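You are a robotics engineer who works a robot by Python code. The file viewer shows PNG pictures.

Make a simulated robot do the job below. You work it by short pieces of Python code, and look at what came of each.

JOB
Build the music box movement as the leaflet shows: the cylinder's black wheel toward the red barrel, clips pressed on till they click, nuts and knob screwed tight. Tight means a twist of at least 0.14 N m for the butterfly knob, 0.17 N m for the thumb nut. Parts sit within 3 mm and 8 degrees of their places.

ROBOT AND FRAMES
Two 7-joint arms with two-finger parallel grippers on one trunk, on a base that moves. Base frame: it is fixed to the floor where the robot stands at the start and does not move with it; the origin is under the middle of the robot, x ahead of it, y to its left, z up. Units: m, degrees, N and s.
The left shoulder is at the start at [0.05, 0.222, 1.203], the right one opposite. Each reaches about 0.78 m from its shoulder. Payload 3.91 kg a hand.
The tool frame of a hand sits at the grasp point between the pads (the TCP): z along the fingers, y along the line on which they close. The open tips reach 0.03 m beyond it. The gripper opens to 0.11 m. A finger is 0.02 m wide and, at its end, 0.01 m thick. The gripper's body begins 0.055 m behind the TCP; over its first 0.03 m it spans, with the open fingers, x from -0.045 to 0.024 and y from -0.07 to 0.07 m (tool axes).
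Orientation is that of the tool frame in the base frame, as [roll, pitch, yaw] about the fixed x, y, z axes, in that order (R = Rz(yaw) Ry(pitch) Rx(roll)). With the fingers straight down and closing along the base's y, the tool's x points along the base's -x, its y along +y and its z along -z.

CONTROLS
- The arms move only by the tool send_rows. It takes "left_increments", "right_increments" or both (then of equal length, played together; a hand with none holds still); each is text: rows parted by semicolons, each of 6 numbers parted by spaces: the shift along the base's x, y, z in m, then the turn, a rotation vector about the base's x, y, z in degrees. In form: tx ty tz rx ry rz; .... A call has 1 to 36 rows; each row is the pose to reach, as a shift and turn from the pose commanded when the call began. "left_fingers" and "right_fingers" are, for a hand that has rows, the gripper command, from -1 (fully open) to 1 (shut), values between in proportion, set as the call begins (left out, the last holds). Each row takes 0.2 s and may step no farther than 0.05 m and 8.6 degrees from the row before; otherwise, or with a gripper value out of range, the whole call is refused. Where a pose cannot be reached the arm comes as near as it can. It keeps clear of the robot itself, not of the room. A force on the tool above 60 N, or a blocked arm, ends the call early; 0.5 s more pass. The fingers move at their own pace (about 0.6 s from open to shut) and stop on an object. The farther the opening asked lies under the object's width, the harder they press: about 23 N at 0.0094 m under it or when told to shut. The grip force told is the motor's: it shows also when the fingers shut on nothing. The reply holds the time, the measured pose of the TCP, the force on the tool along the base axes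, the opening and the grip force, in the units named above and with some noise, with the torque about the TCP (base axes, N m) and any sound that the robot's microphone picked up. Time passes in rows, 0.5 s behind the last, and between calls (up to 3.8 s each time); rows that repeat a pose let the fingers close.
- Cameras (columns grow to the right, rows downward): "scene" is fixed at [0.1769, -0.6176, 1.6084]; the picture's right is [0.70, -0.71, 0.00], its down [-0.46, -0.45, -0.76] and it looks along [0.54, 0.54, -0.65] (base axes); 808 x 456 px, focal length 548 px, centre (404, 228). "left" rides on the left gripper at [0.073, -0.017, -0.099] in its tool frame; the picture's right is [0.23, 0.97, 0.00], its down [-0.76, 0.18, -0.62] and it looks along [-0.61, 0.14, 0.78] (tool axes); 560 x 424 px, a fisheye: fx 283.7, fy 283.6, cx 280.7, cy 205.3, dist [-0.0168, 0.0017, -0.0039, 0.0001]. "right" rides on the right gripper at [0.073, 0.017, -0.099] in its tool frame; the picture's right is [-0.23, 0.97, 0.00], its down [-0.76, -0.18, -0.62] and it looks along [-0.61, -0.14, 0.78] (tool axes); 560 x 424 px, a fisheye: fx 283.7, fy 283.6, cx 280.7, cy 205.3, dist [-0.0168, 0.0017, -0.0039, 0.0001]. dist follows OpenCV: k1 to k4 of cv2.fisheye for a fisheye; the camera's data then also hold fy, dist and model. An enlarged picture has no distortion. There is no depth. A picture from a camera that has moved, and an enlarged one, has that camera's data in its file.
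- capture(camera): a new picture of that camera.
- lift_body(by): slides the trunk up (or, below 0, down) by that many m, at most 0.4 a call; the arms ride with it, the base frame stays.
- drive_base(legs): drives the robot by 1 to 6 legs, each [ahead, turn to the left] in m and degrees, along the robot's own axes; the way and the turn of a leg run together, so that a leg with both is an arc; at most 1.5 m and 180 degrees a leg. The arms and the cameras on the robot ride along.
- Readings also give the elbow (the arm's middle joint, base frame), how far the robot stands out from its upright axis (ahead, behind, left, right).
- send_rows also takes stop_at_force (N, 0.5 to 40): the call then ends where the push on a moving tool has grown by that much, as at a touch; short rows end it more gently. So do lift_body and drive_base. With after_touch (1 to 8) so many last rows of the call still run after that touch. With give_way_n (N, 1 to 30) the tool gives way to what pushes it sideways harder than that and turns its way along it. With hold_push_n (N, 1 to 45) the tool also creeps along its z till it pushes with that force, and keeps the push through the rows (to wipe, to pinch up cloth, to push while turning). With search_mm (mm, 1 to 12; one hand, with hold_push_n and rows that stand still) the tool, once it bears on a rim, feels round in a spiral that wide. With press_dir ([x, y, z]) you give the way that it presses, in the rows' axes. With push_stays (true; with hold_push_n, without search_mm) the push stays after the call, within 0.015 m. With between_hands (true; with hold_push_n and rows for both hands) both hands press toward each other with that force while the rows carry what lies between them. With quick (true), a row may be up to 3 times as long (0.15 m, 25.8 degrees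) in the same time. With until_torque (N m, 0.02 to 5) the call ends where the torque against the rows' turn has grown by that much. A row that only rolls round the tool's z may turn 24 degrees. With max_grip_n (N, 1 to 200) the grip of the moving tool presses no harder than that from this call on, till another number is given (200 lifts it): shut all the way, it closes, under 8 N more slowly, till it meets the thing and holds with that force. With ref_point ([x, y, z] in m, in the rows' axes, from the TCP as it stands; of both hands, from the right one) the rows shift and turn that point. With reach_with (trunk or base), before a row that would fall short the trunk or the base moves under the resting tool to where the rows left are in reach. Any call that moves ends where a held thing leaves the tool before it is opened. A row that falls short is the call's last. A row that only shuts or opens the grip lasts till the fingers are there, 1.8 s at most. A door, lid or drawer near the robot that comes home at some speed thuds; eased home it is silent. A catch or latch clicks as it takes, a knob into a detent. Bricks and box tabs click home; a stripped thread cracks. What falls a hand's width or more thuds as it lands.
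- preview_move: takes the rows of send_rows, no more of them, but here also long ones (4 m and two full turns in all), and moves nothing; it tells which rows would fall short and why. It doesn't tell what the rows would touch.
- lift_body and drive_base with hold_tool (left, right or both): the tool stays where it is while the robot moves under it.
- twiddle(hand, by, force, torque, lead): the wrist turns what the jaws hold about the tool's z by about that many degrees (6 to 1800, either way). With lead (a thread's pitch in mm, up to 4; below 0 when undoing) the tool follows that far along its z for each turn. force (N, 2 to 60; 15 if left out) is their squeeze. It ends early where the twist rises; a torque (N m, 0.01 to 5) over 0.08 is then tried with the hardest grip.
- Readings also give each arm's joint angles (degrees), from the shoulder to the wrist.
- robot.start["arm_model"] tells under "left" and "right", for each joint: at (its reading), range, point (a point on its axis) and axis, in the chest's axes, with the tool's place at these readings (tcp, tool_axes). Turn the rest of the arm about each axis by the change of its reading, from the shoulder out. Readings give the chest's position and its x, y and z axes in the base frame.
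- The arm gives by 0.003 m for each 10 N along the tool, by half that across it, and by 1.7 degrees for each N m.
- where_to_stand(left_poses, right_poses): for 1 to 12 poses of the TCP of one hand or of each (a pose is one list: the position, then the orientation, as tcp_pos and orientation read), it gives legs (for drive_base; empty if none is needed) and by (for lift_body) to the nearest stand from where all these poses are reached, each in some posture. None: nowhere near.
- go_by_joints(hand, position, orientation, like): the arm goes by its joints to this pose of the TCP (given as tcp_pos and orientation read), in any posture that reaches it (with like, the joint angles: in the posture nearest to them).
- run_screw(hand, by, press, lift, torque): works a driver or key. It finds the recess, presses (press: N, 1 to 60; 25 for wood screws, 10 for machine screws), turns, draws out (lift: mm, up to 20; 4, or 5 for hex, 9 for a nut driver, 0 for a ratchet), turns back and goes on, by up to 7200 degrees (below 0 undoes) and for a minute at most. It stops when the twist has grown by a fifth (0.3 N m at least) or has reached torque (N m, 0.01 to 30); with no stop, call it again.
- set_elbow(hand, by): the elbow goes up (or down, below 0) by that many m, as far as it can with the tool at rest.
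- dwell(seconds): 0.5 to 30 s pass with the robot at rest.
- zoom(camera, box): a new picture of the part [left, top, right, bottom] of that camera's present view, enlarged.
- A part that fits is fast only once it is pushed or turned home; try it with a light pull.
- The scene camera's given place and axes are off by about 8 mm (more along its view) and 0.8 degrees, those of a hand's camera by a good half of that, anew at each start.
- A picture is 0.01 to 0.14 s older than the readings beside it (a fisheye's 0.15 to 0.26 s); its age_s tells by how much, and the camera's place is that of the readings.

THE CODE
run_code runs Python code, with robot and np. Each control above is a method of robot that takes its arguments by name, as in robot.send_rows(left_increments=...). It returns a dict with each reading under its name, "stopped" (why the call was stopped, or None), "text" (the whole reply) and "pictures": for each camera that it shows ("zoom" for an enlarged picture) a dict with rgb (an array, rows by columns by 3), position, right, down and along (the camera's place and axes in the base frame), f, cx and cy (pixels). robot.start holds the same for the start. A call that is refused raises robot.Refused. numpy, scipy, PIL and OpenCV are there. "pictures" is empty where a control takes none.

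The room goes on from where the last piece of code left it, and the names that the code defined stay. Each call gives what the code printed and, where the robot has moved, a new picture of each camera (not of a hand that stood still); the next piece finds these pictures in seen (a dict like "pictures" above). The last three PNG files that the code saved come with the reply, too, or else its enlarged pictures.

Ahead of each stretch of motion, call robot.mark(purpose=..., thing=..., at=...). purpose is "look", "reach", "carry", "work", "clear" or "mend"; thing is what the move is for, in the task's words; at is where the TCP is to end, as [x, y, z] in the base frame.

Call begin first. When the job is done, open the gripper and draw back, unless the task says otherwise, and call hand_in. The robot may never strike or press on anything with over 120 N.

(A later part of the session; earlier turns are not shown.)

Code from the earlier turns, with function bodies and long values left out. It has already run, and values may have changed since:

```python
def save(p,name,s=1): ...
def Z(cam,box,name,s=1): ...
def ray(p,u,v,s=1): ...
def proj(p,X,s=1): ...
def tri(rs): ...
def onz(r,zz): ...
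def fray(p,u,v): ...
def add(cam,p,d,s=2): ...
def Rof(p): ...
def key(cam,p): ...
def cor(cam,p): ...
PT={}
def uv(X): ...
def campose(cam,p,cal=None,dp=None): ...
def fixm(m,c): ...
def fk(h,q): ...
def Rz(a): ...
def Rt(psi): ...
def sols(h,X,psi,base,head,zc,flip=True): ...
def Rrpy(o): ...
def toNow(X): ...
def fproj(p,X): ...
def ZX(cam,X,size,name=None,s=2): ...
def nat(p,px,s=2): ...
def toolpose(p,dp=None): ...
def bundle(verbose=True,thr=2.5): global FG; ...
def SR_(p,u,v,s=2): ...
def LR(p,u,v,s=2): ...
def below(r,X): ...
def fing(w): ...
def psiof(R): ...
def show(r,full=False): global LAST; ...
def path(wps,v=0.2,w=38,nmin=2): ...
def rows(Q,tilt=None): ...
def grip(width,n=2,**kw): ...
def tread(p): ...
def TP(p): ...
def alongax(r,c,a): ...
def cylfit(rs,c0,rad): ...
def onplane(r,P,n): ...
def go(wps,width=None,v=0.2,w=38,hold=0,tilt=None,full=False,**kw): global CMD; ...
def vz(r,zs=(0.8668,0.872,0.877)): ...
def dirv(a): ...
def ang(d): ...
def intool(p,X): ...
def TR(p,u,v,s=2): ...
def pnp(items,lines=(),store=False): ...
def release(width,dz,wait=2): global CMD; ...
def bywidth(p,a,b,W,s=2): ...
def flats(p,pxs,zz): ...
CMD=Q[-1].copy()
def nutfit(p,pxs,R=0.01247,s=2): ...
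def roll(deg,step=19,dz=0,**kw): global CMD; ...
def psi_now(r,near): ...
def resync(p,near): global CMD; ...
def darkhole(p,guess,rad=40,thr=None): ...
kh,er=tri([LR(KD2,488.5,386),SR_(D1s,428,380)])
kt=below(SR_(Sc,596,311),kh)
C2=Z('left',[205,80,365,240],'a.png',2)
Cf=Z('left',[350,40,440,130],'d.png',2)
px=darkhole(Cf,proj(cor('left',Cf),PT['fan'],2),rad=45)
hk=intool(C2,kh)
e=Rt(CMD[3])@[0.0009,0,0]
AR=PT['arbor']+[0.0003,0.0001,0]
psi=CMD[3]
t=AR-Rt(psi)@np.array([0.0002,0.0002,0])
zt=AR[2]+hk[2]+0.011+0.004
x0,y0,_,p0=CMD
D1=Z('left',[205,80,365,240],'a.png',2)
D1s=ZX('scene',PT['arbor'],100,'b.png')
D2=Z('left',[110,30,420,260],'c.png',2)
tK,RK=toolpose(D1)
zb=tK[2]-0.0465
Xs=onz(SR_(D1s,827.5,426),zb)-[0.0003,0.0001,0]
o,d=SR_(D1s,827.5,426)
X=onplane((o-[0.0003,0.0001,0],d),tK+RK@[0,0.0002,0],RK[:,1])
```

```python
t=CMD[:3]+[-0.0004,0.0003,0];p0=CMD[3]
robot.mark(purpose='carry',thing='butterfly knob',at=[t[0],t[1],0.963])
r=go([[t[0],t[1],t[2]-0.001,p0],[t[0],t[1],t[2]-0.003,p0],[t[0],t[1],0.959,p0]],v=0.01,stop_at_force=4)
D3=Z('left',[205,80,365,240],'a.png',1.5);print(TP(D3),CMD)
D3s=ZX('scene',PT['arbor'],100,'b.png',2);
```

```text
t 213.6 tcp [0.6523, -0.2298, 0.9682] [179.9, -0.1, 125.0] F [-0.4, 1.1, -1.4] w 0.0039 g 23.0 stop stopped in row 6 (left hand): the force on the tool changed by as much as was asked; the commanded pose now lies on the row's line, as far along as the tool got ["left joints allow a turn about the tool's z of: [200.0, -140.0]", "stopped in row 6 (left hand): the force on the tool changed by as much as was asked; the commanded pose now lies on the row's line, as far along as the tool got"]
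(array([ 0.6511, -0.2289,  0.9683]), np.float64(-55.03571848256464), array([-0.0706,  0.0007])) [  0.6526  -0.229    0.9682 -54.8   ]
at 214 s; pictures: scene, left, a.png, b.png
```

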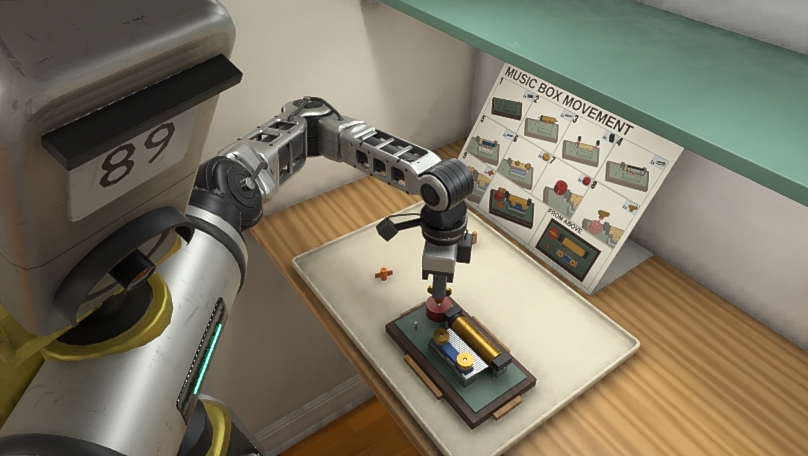

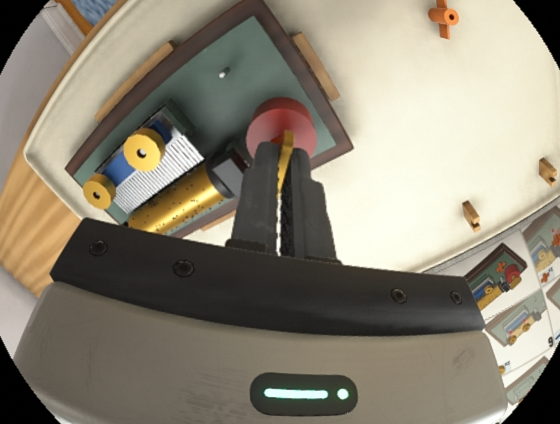

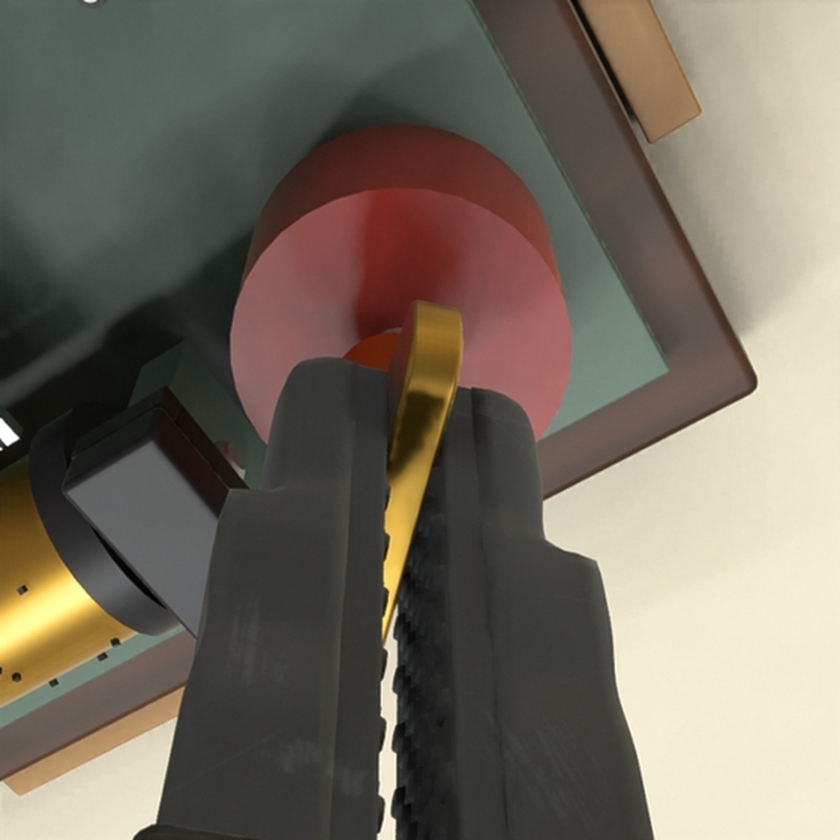

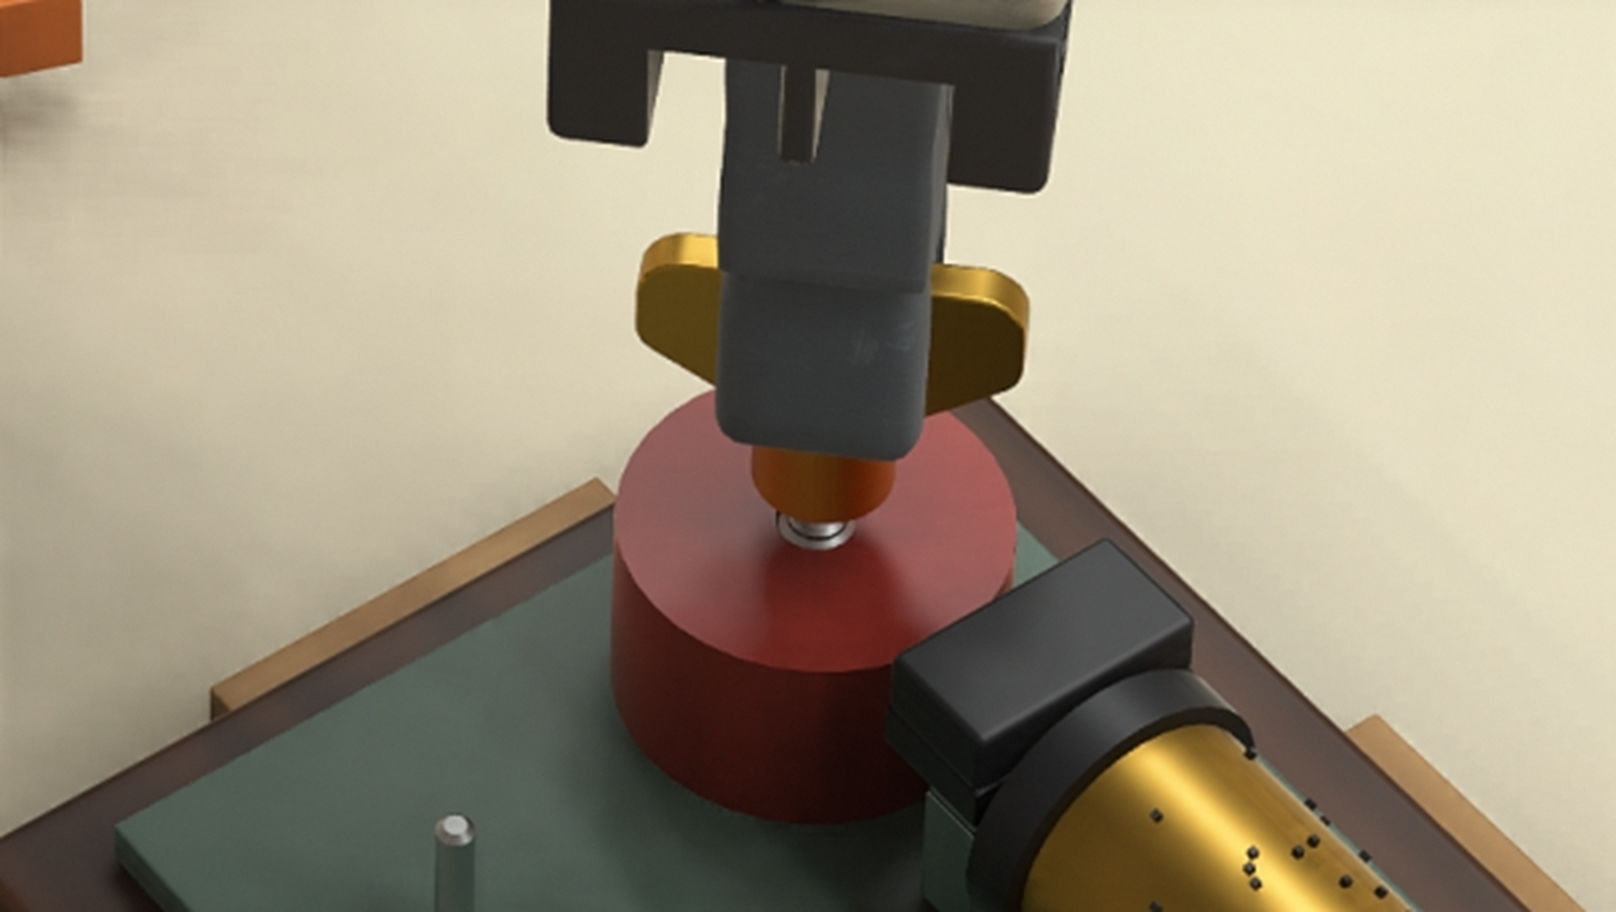

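```python
robot.mark(purpose='work',thing='butterfly knob',at=[CMD[0],CMD[1],0.96])
r=roll(180,step=15,hold_push_n=4,until_torque=0.12)
D4=Z('left',[205,80,365,240],'a.png',1.5);print(TP(D4),CMD)
D4s=ZX('scene',PT['arbor'],100,'b.png',2);
```

```text
every row is in reach
time_s: 216.7
left_tcp_pos: [0.6525, -0.2285, 0.9638]
left_orientation: [-179.7, -0.1, -55.2]
left_contact_force: [1.8, 1.3, 4.9]
left_torque: [0.0, 0.06, 0.03]
left_width: 0.0039
left_grasp_force: 22.9
left_joint angles: [35.0, 77.6, -40.5, 125.4, 78.6, -92.0, -144.5]
left_elbow: [0.6346, 0.0618, 1.1484]
left joints allow a turn about the tool's z of: [20.0, -320.0]
robot x, y, heading: [0.1864, -0.2047, -47.9]
(array([ 0.6525, -0.229 ,  0.9639]), np.float64(124.95841118114319), array([0.3505, 0.0022])) [  0.6526  -0.229    0.9682 -54.8   ]
at 217 s; pictures: scene, left, a.png, b.png
```

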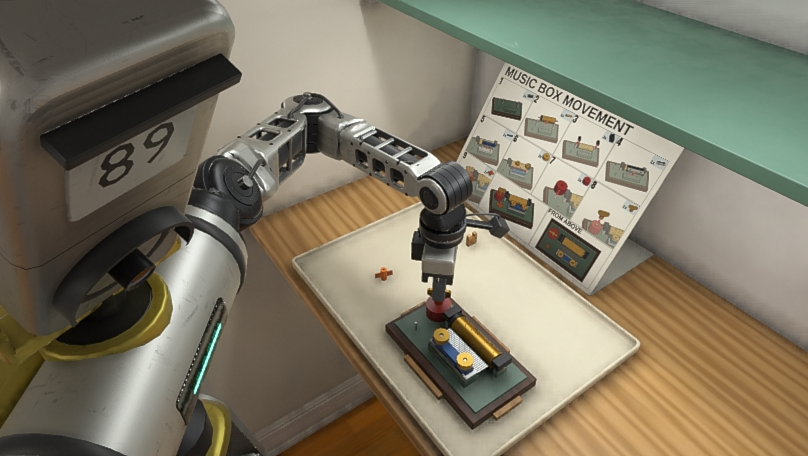

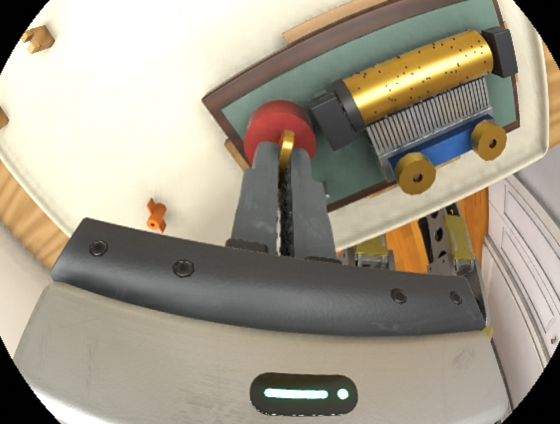

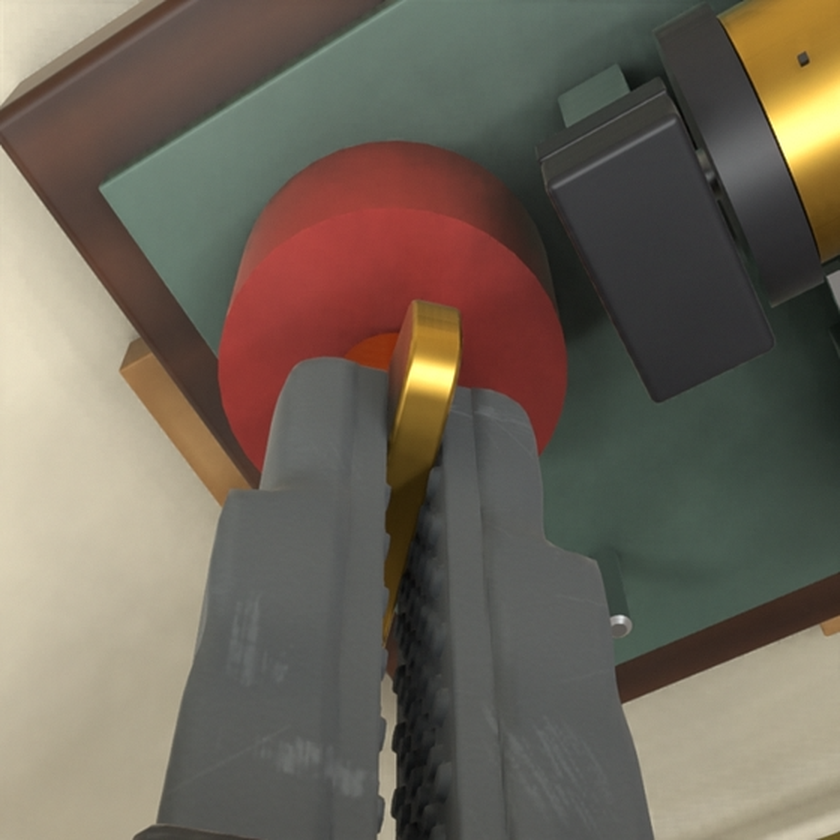

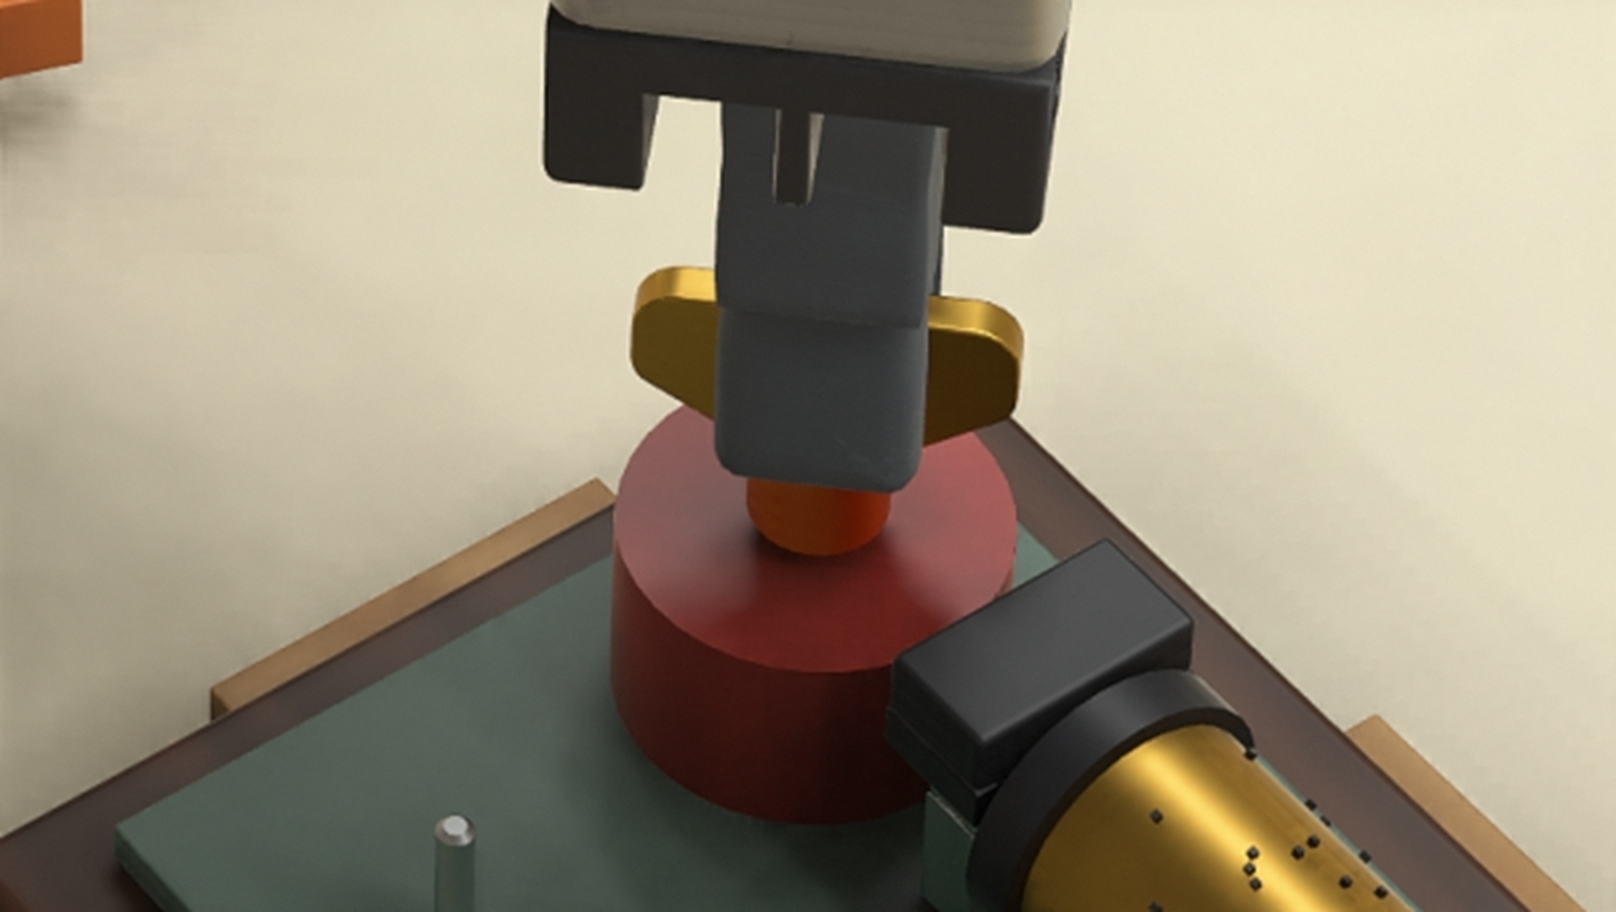

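```python
def rollrows(deg,step,dz=0,pre=2,prez=0,dxy=(0,0)):
    n=int(np.ceil(abs(deg)/step))+1;wt=np.ones(n);wt[0]=wt[-1]=0.5;s=np.cumsum(wt)/wt.sum()
    return ';'.join([f"0 0 {prez:.5f} 0 0 0"]*pre+[f"{dxy[0]*f:.5f} {dxy[1]*f:.5f} {prez+dz*f:.5f} 0 0 {-deg*f:.2f}" for f in s])
def brief(r): show(r);print('   torque',r['left_torque'],'q',r['left_joint angles'])
r=robot.send_rows(left_increments=rollrows(-180,21,pre=2,prez=0.0014,dxy=(0.0002,0.0001)),left_fingers=fing(0.048));brief(r)
D5=Z('left',[205,80,365,240],'a.png',1.5);print(TP(D5))
D5s=ZX('scene',PT['arbor'],100,'b.png',2);
```

```text
t 219.7 tcp [0.6527, -0.2288, 0.964] [-179.6, 0.0, 125.1] F [0.7, 0.4, -0.6] w 0.048 g 0.1 stop None ["left joints allow a turn about the tool's z of: [200.0, -140.0]"]
   torque [-0.04, 0.01, -0.02] q [28.8, 75.8, -33.0, 125.0, 78.2, -94.2, 34.8]
(array([ 0.6517, -0.2295,  0.9634]), np.float64(-54.94388998317676), array([-0.3885, -0.1133]))
at 220 s; pictures: scene, left, a.png, b.png
```

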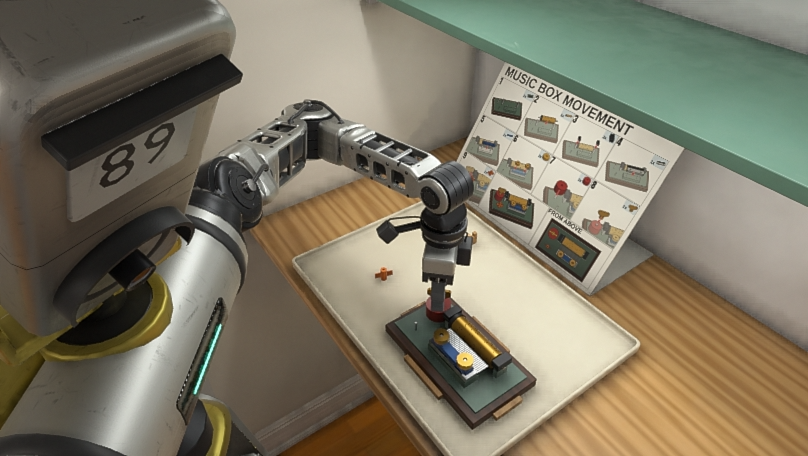

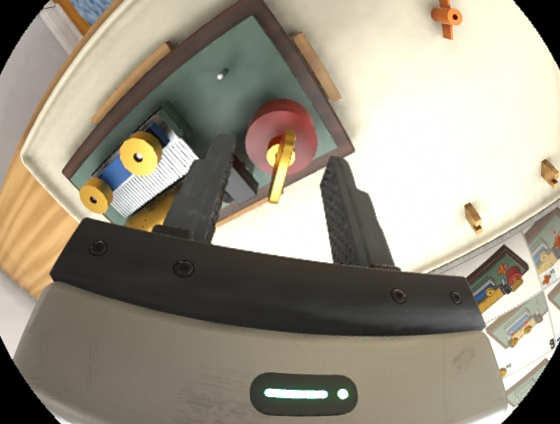

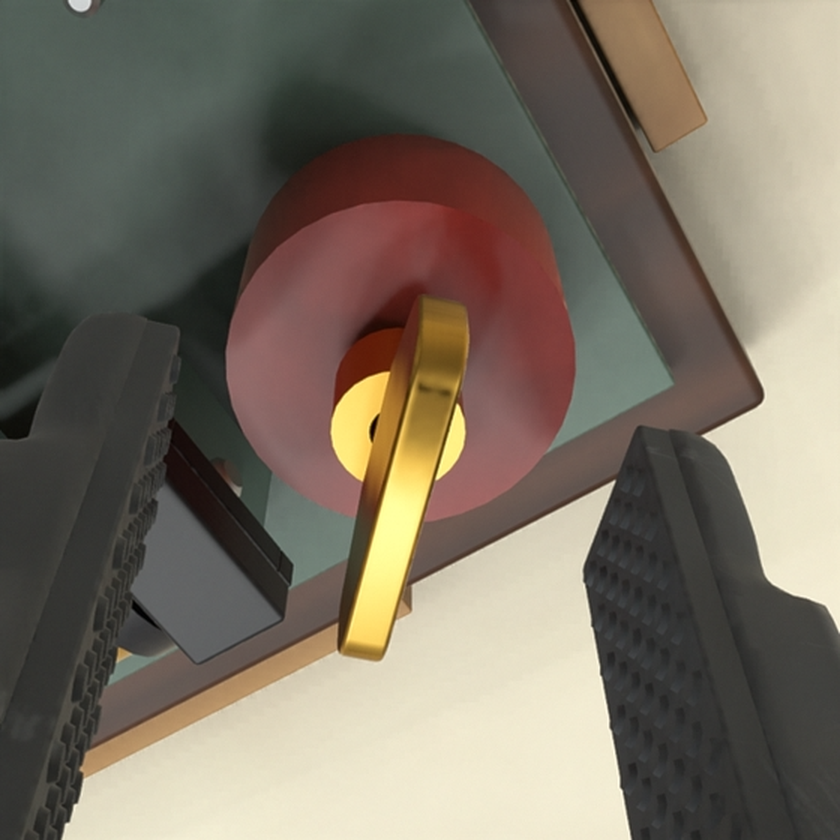

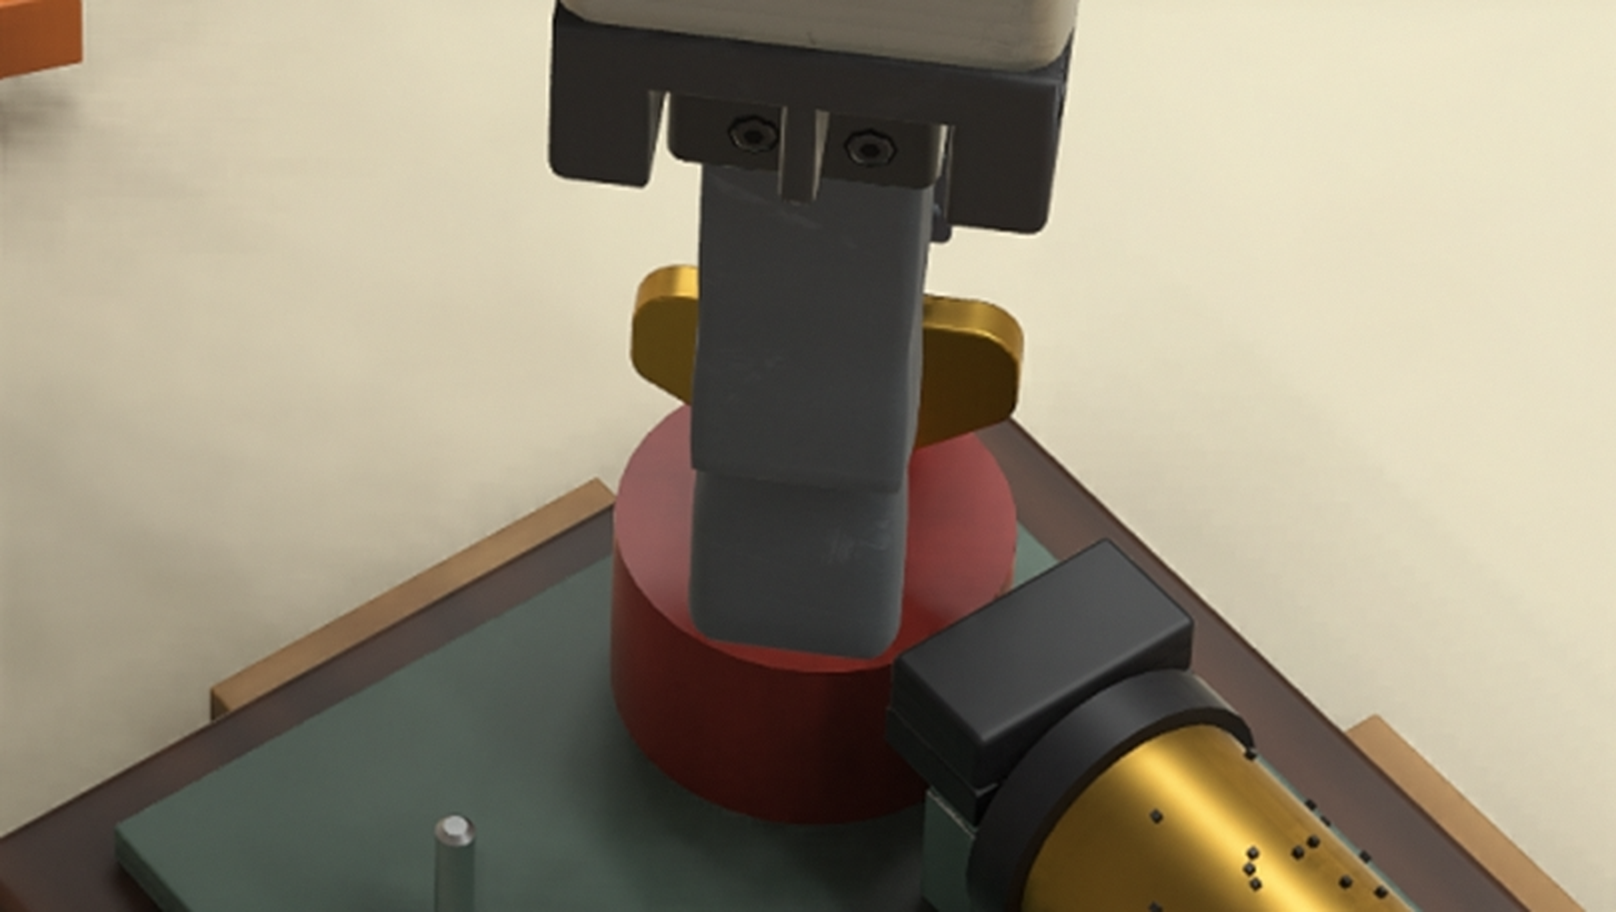

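```python
p=ZX('scene',PT['arbor'],100,'b.png',2)
q=Z('left',[205,80,365,240],'a.png',2)
```

```text
at 220 s; pictures: b.png, a.png
```

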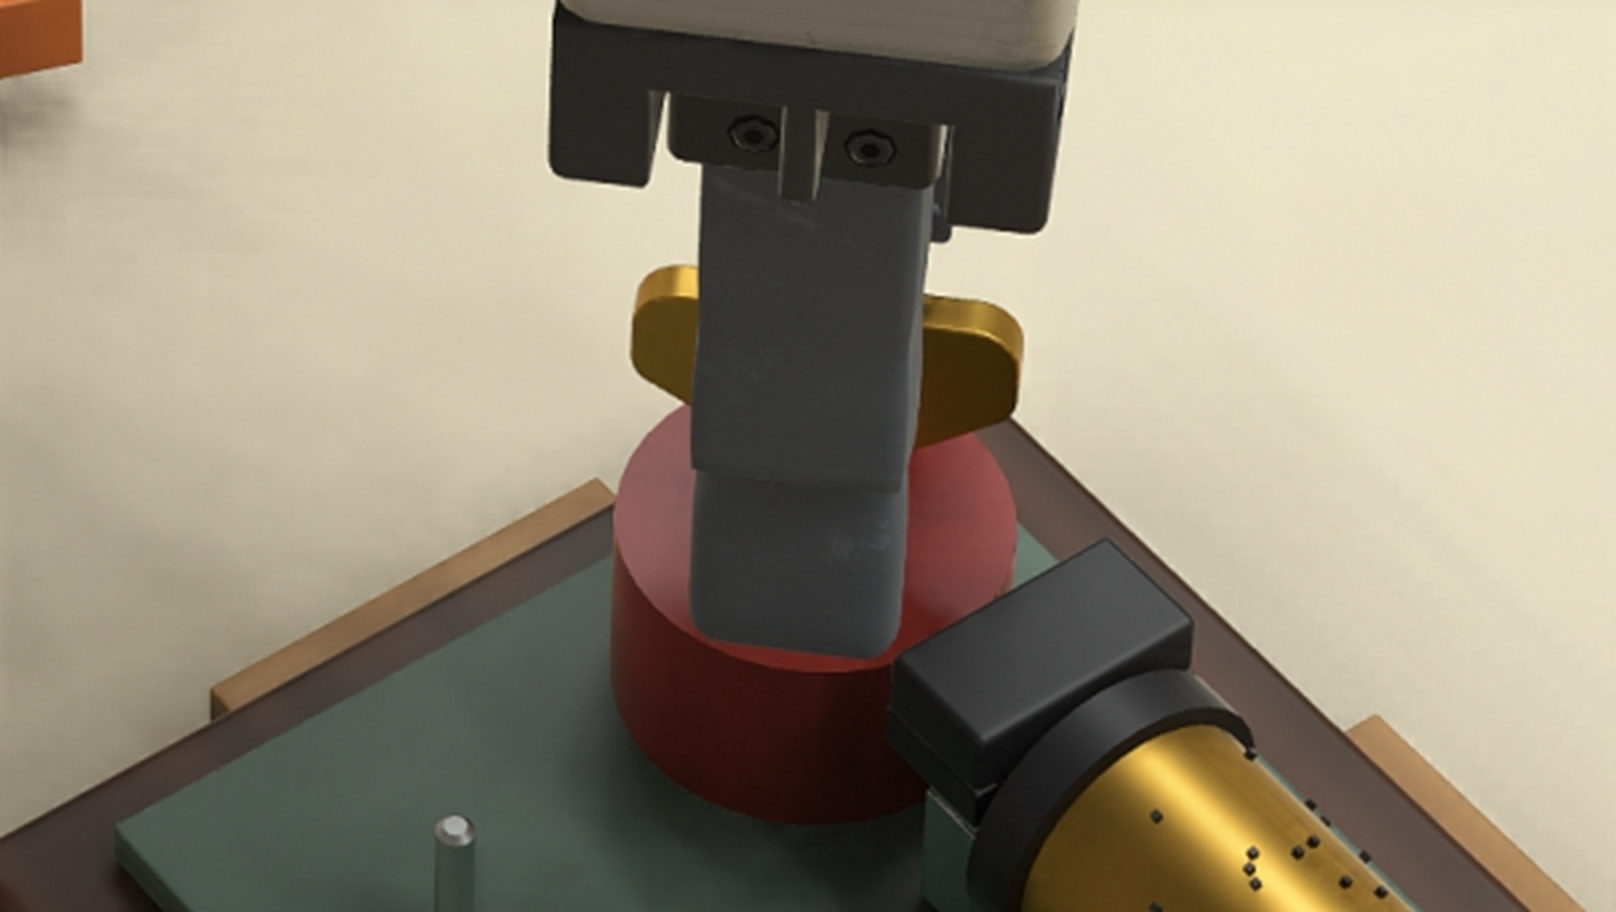

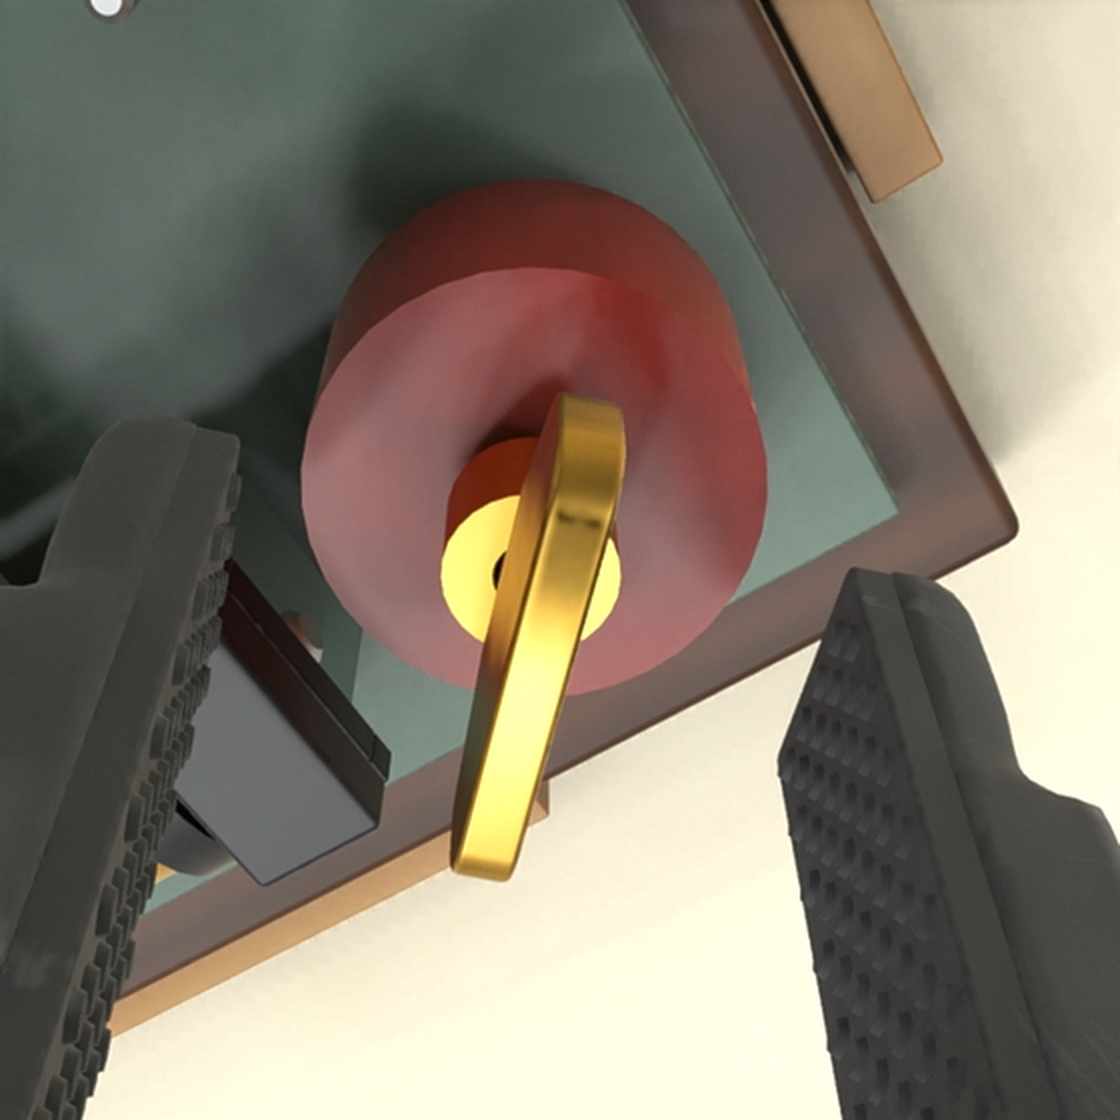

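```python
robot.mark(purpose='work',thing='butterfly knob',at=[0.6527,-0.2288,0.963])
r=robot.send_rows(left_increments=rollrows(180,18,dz=0,pre=4),left_fingers=1,max_grip_n=12,until_torque=0.1,hold_push_n=3);show(r,True)
p=ZX('scene',PT['arbor'],100,'b.png',2)
q=Z('left',[205,80,365,240],'a.png',2)
```

```text
time_s: 225.5
left_tcp_pos: [0.6515, -0.2284, 0.9626]
left_orientation: [-179.8, 0.0, -55.2]
left_contact_force: [0.0, 2.1, 3.9]
left_torque: [-0.04, -0.04, 0.07]
left_width: 0.0043
left_grasp_force: 11.1
left_joint angles: [33.6, 77.3, -39.1, 125.2, 78.5, -92.3, -144.9]
left_elbow: [0.6351, 0.0595, 1.1446]
left joints allow a turn about the tool's z of: [20.0, -320.0]
robot x, y, heading: [0.1864, -0.2047, -47.9]
at 225 s; pictures: scene, left, b.png, a.png
```

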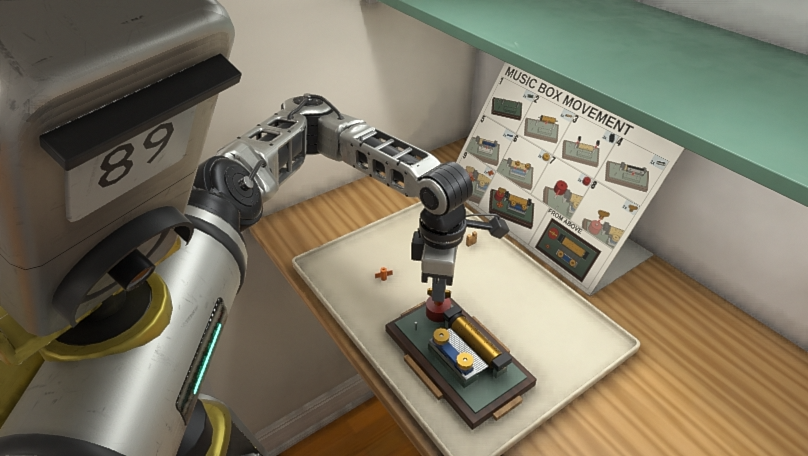

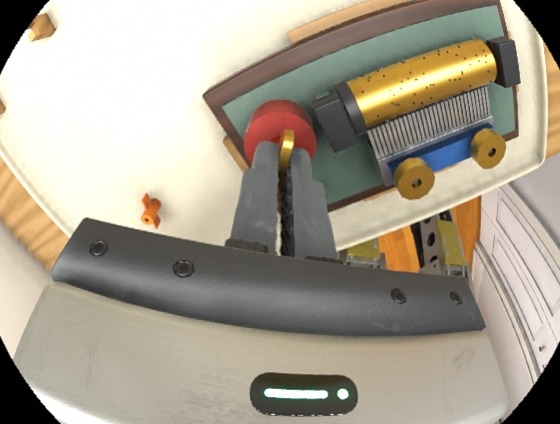

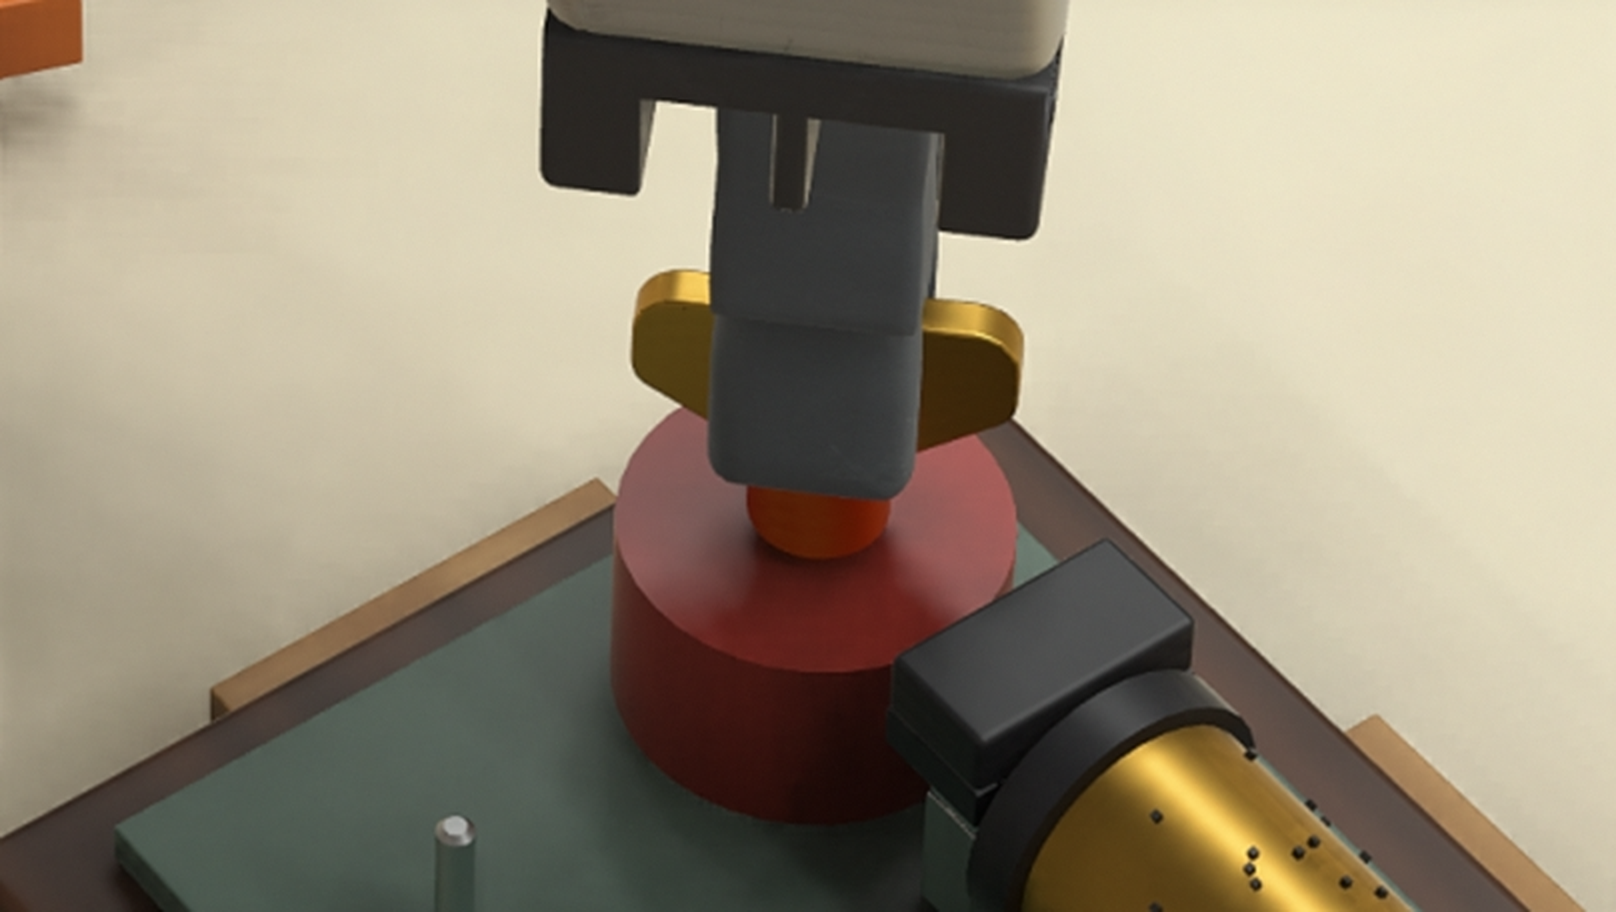

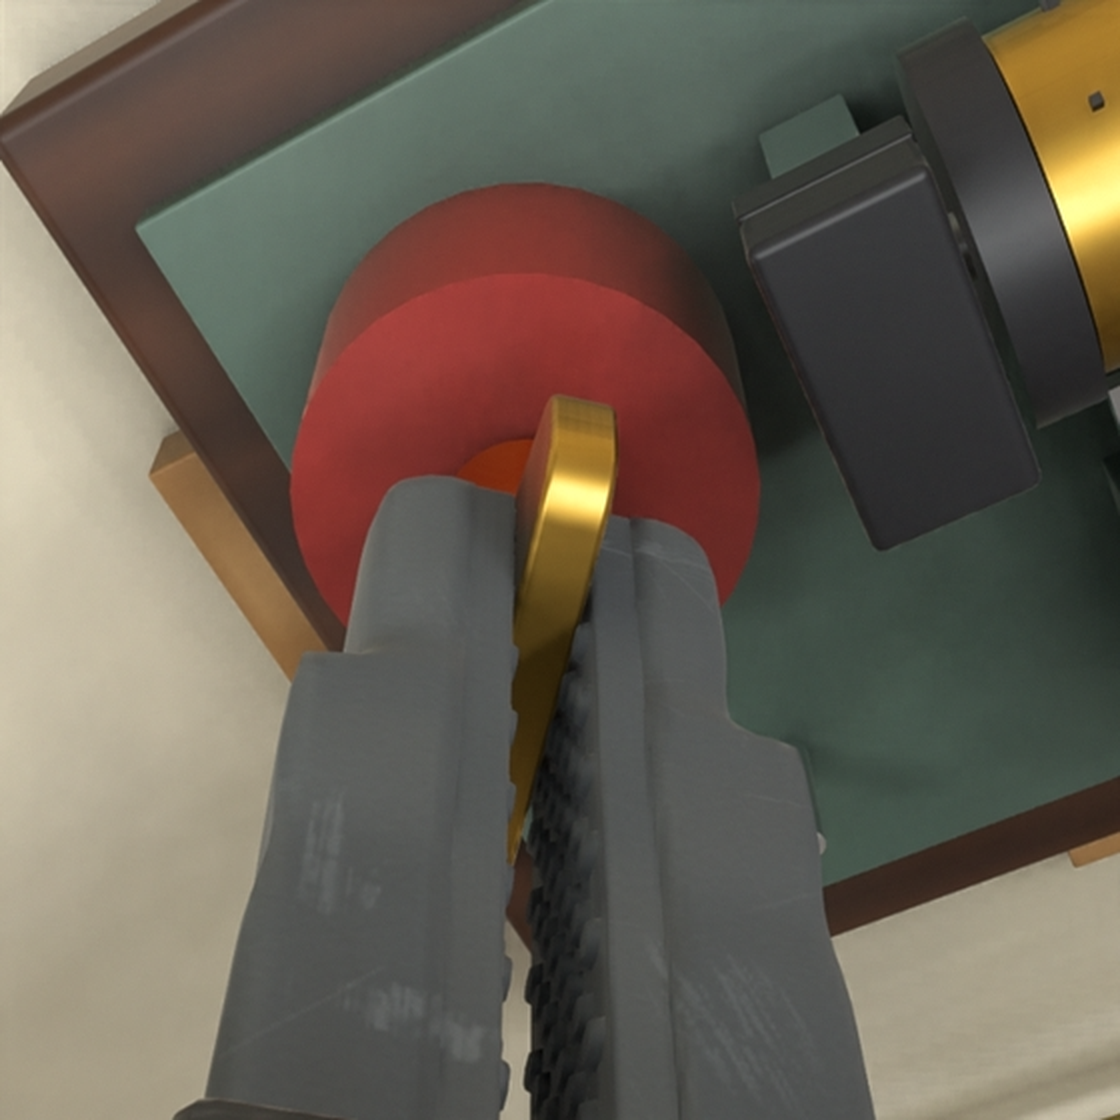

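```python
robot.mark(purpose='work',thing='butterfly knob',at=[0.6527,-0.2288,0.963])
r=robot.send_rows(left_increments=rollrows(-180,21,pre=2,prez=0.0008),left_fingers=fing(0.048));brief(r)
assert not r['stopped']
p0=ZX('scene',PT['arbor'],100,'c.png',2)
r=robot.send_rows(left_increments=rollrows(180,18,dz=-0.0005,pre=4),left_fingers=1,max_grip_n=12,until_torque=0.1);brief(r)
p=ZX('scene',PT['arbor'],100,'b.png',2)
```

```text
t 228.9 tcp [0.6518, -0.2288, 0.9625] [-179.9, 0.2, 125.1] F [0.1, 0.0, 0.4] w 0.0485 g 0.1 stop None ["left joints allow a turn about the tool's z of: [200.0, -140.0]"]
   torque [0.02, 0.0, -0.02] q [27.2, 75.4, -31.5, 125.2, 77.4, -94.5, 34.8]
t 234.1 tcp [0.6518, -0.2287, 0.9621] [180.0, 0.1, -55.0] F [-1.9, 1.0, 0.1] w 0.0044 g 12.2 stop None ["left joints allow a turn about the tool's z of: [20.0, -320.0]"]
   torque [0.13, 0.06, 0.01] q [32.6, 76.9, -37.9, 125.0, 78.4, -92.6, -144.9]
at 234 s; pictures: scene, c.png, b.png
```

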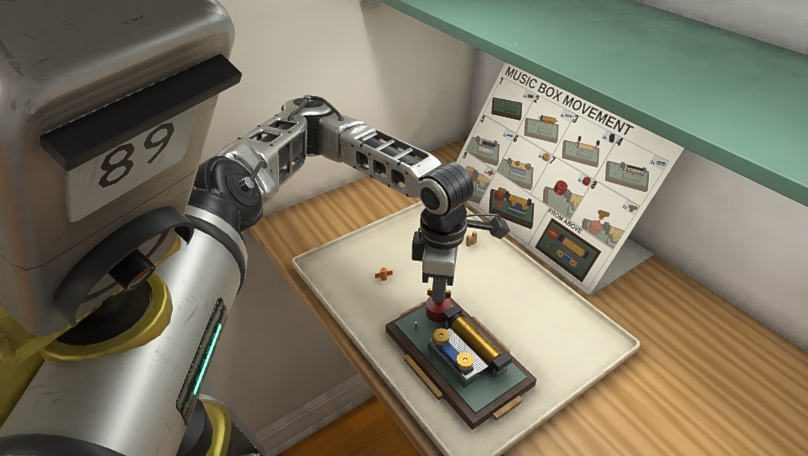

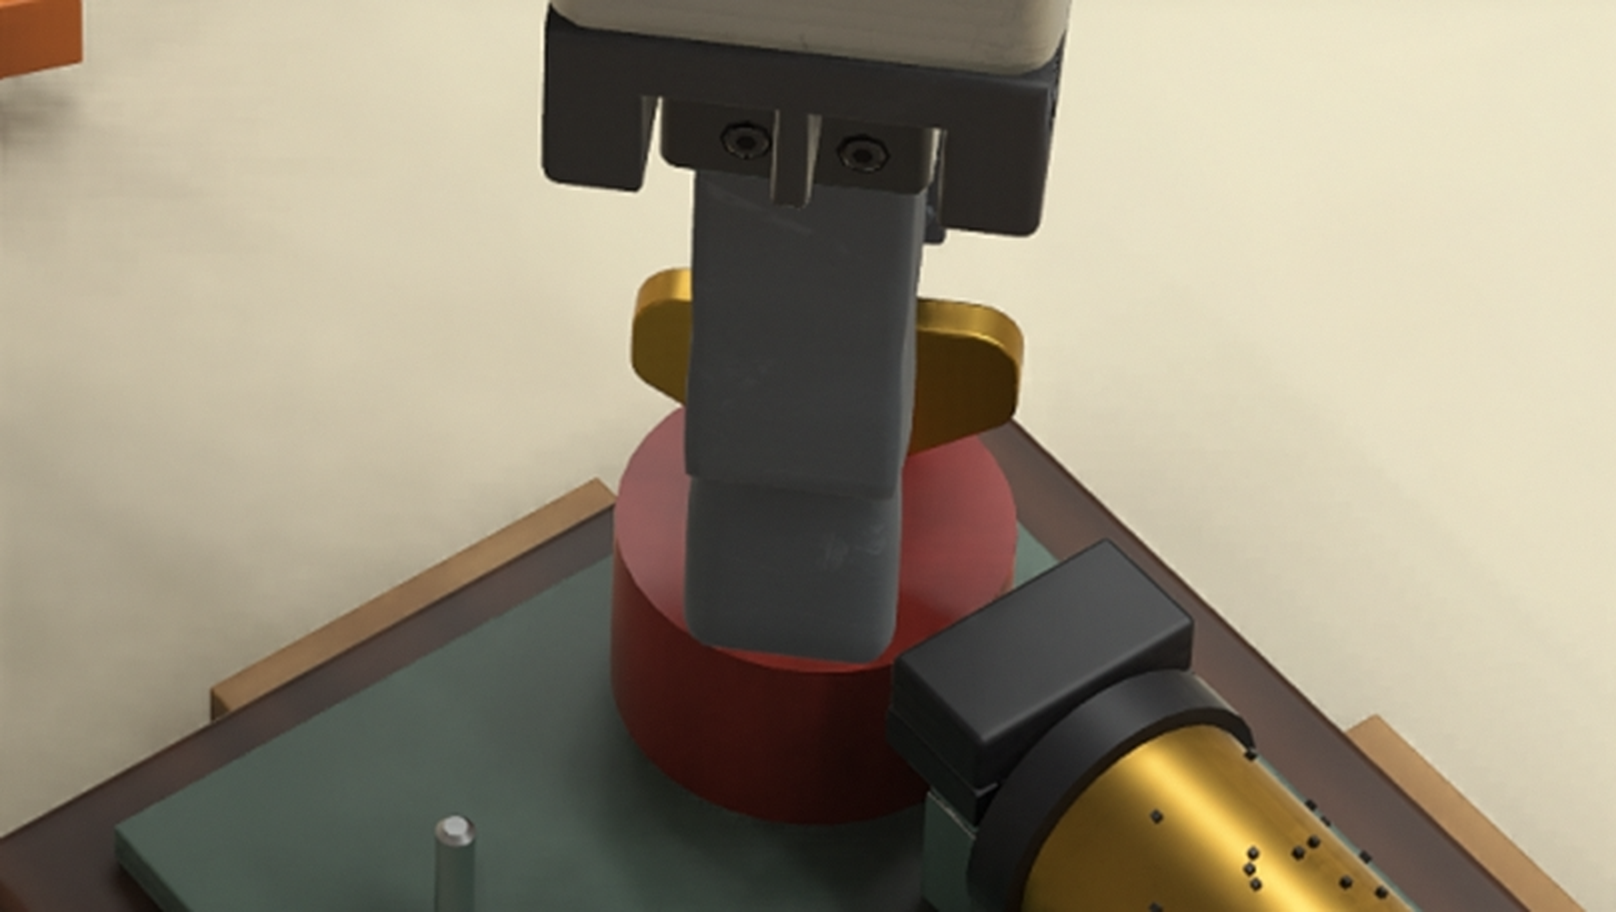

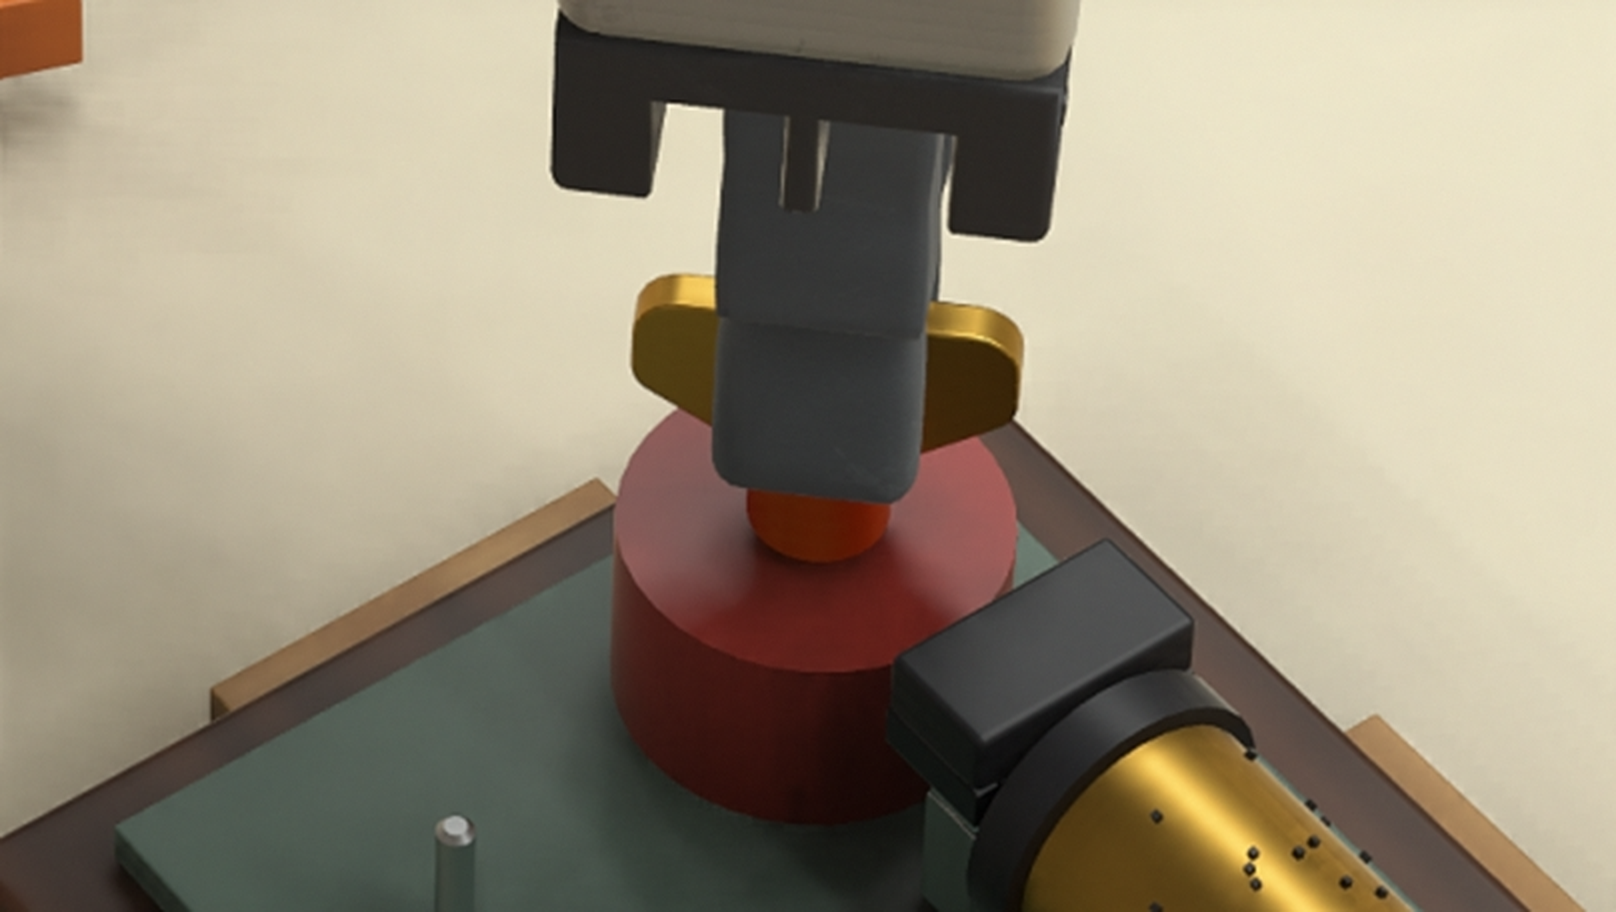

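```python
robot.mark(purpose='work',thing='butterfly knob',at=[0.6525,-0.2288,0.962])
r=robot.send_rows(left_increments=rollrows(-180,21,pre=2),left_fingers=fing(0.048));brief(r)
assert not r['stopped']
r=robot.send_rows(left_increments=rollrows(180,18,dz=-0.0005,pre=4),left_fingers=1,max_grip_n=10,until_torque=0.1);brief(r)
p=ZX('scene',PT['arbor'],100,'b.png',2)
```

```text
t 237.2 tcp [0.6523, -0.2292, 0.9603] [180.0, 0.1, 125.2] F [0.4, 0.9, 0.1] w 0.0483 g 0.1 stop None ["left joints allow a turn about the tool's z of: [200.0, -140.0]"]
   torque [-0.01, 0.01, 0.0] q [27.3, 75.4, -31.8, 125.2, 77.3, -94.4, 35.1]
t 242.8 tcp [0.6528, -0.2272, 0.9614] [180.0, 0.1, -55.1] F [-1.2, -0.4, -0.2] w 0.0044 g 9.6 stop None ["left joints allow a turn about the tool's z of: [20.0, -320.0]"]
   torque [-0.03, 0.0, 0.05] q [32.6, 77.0, -38.2, 125.1, 78.4, -92.4, -144.9]
at 243 s; pictures: scene, b.png
```

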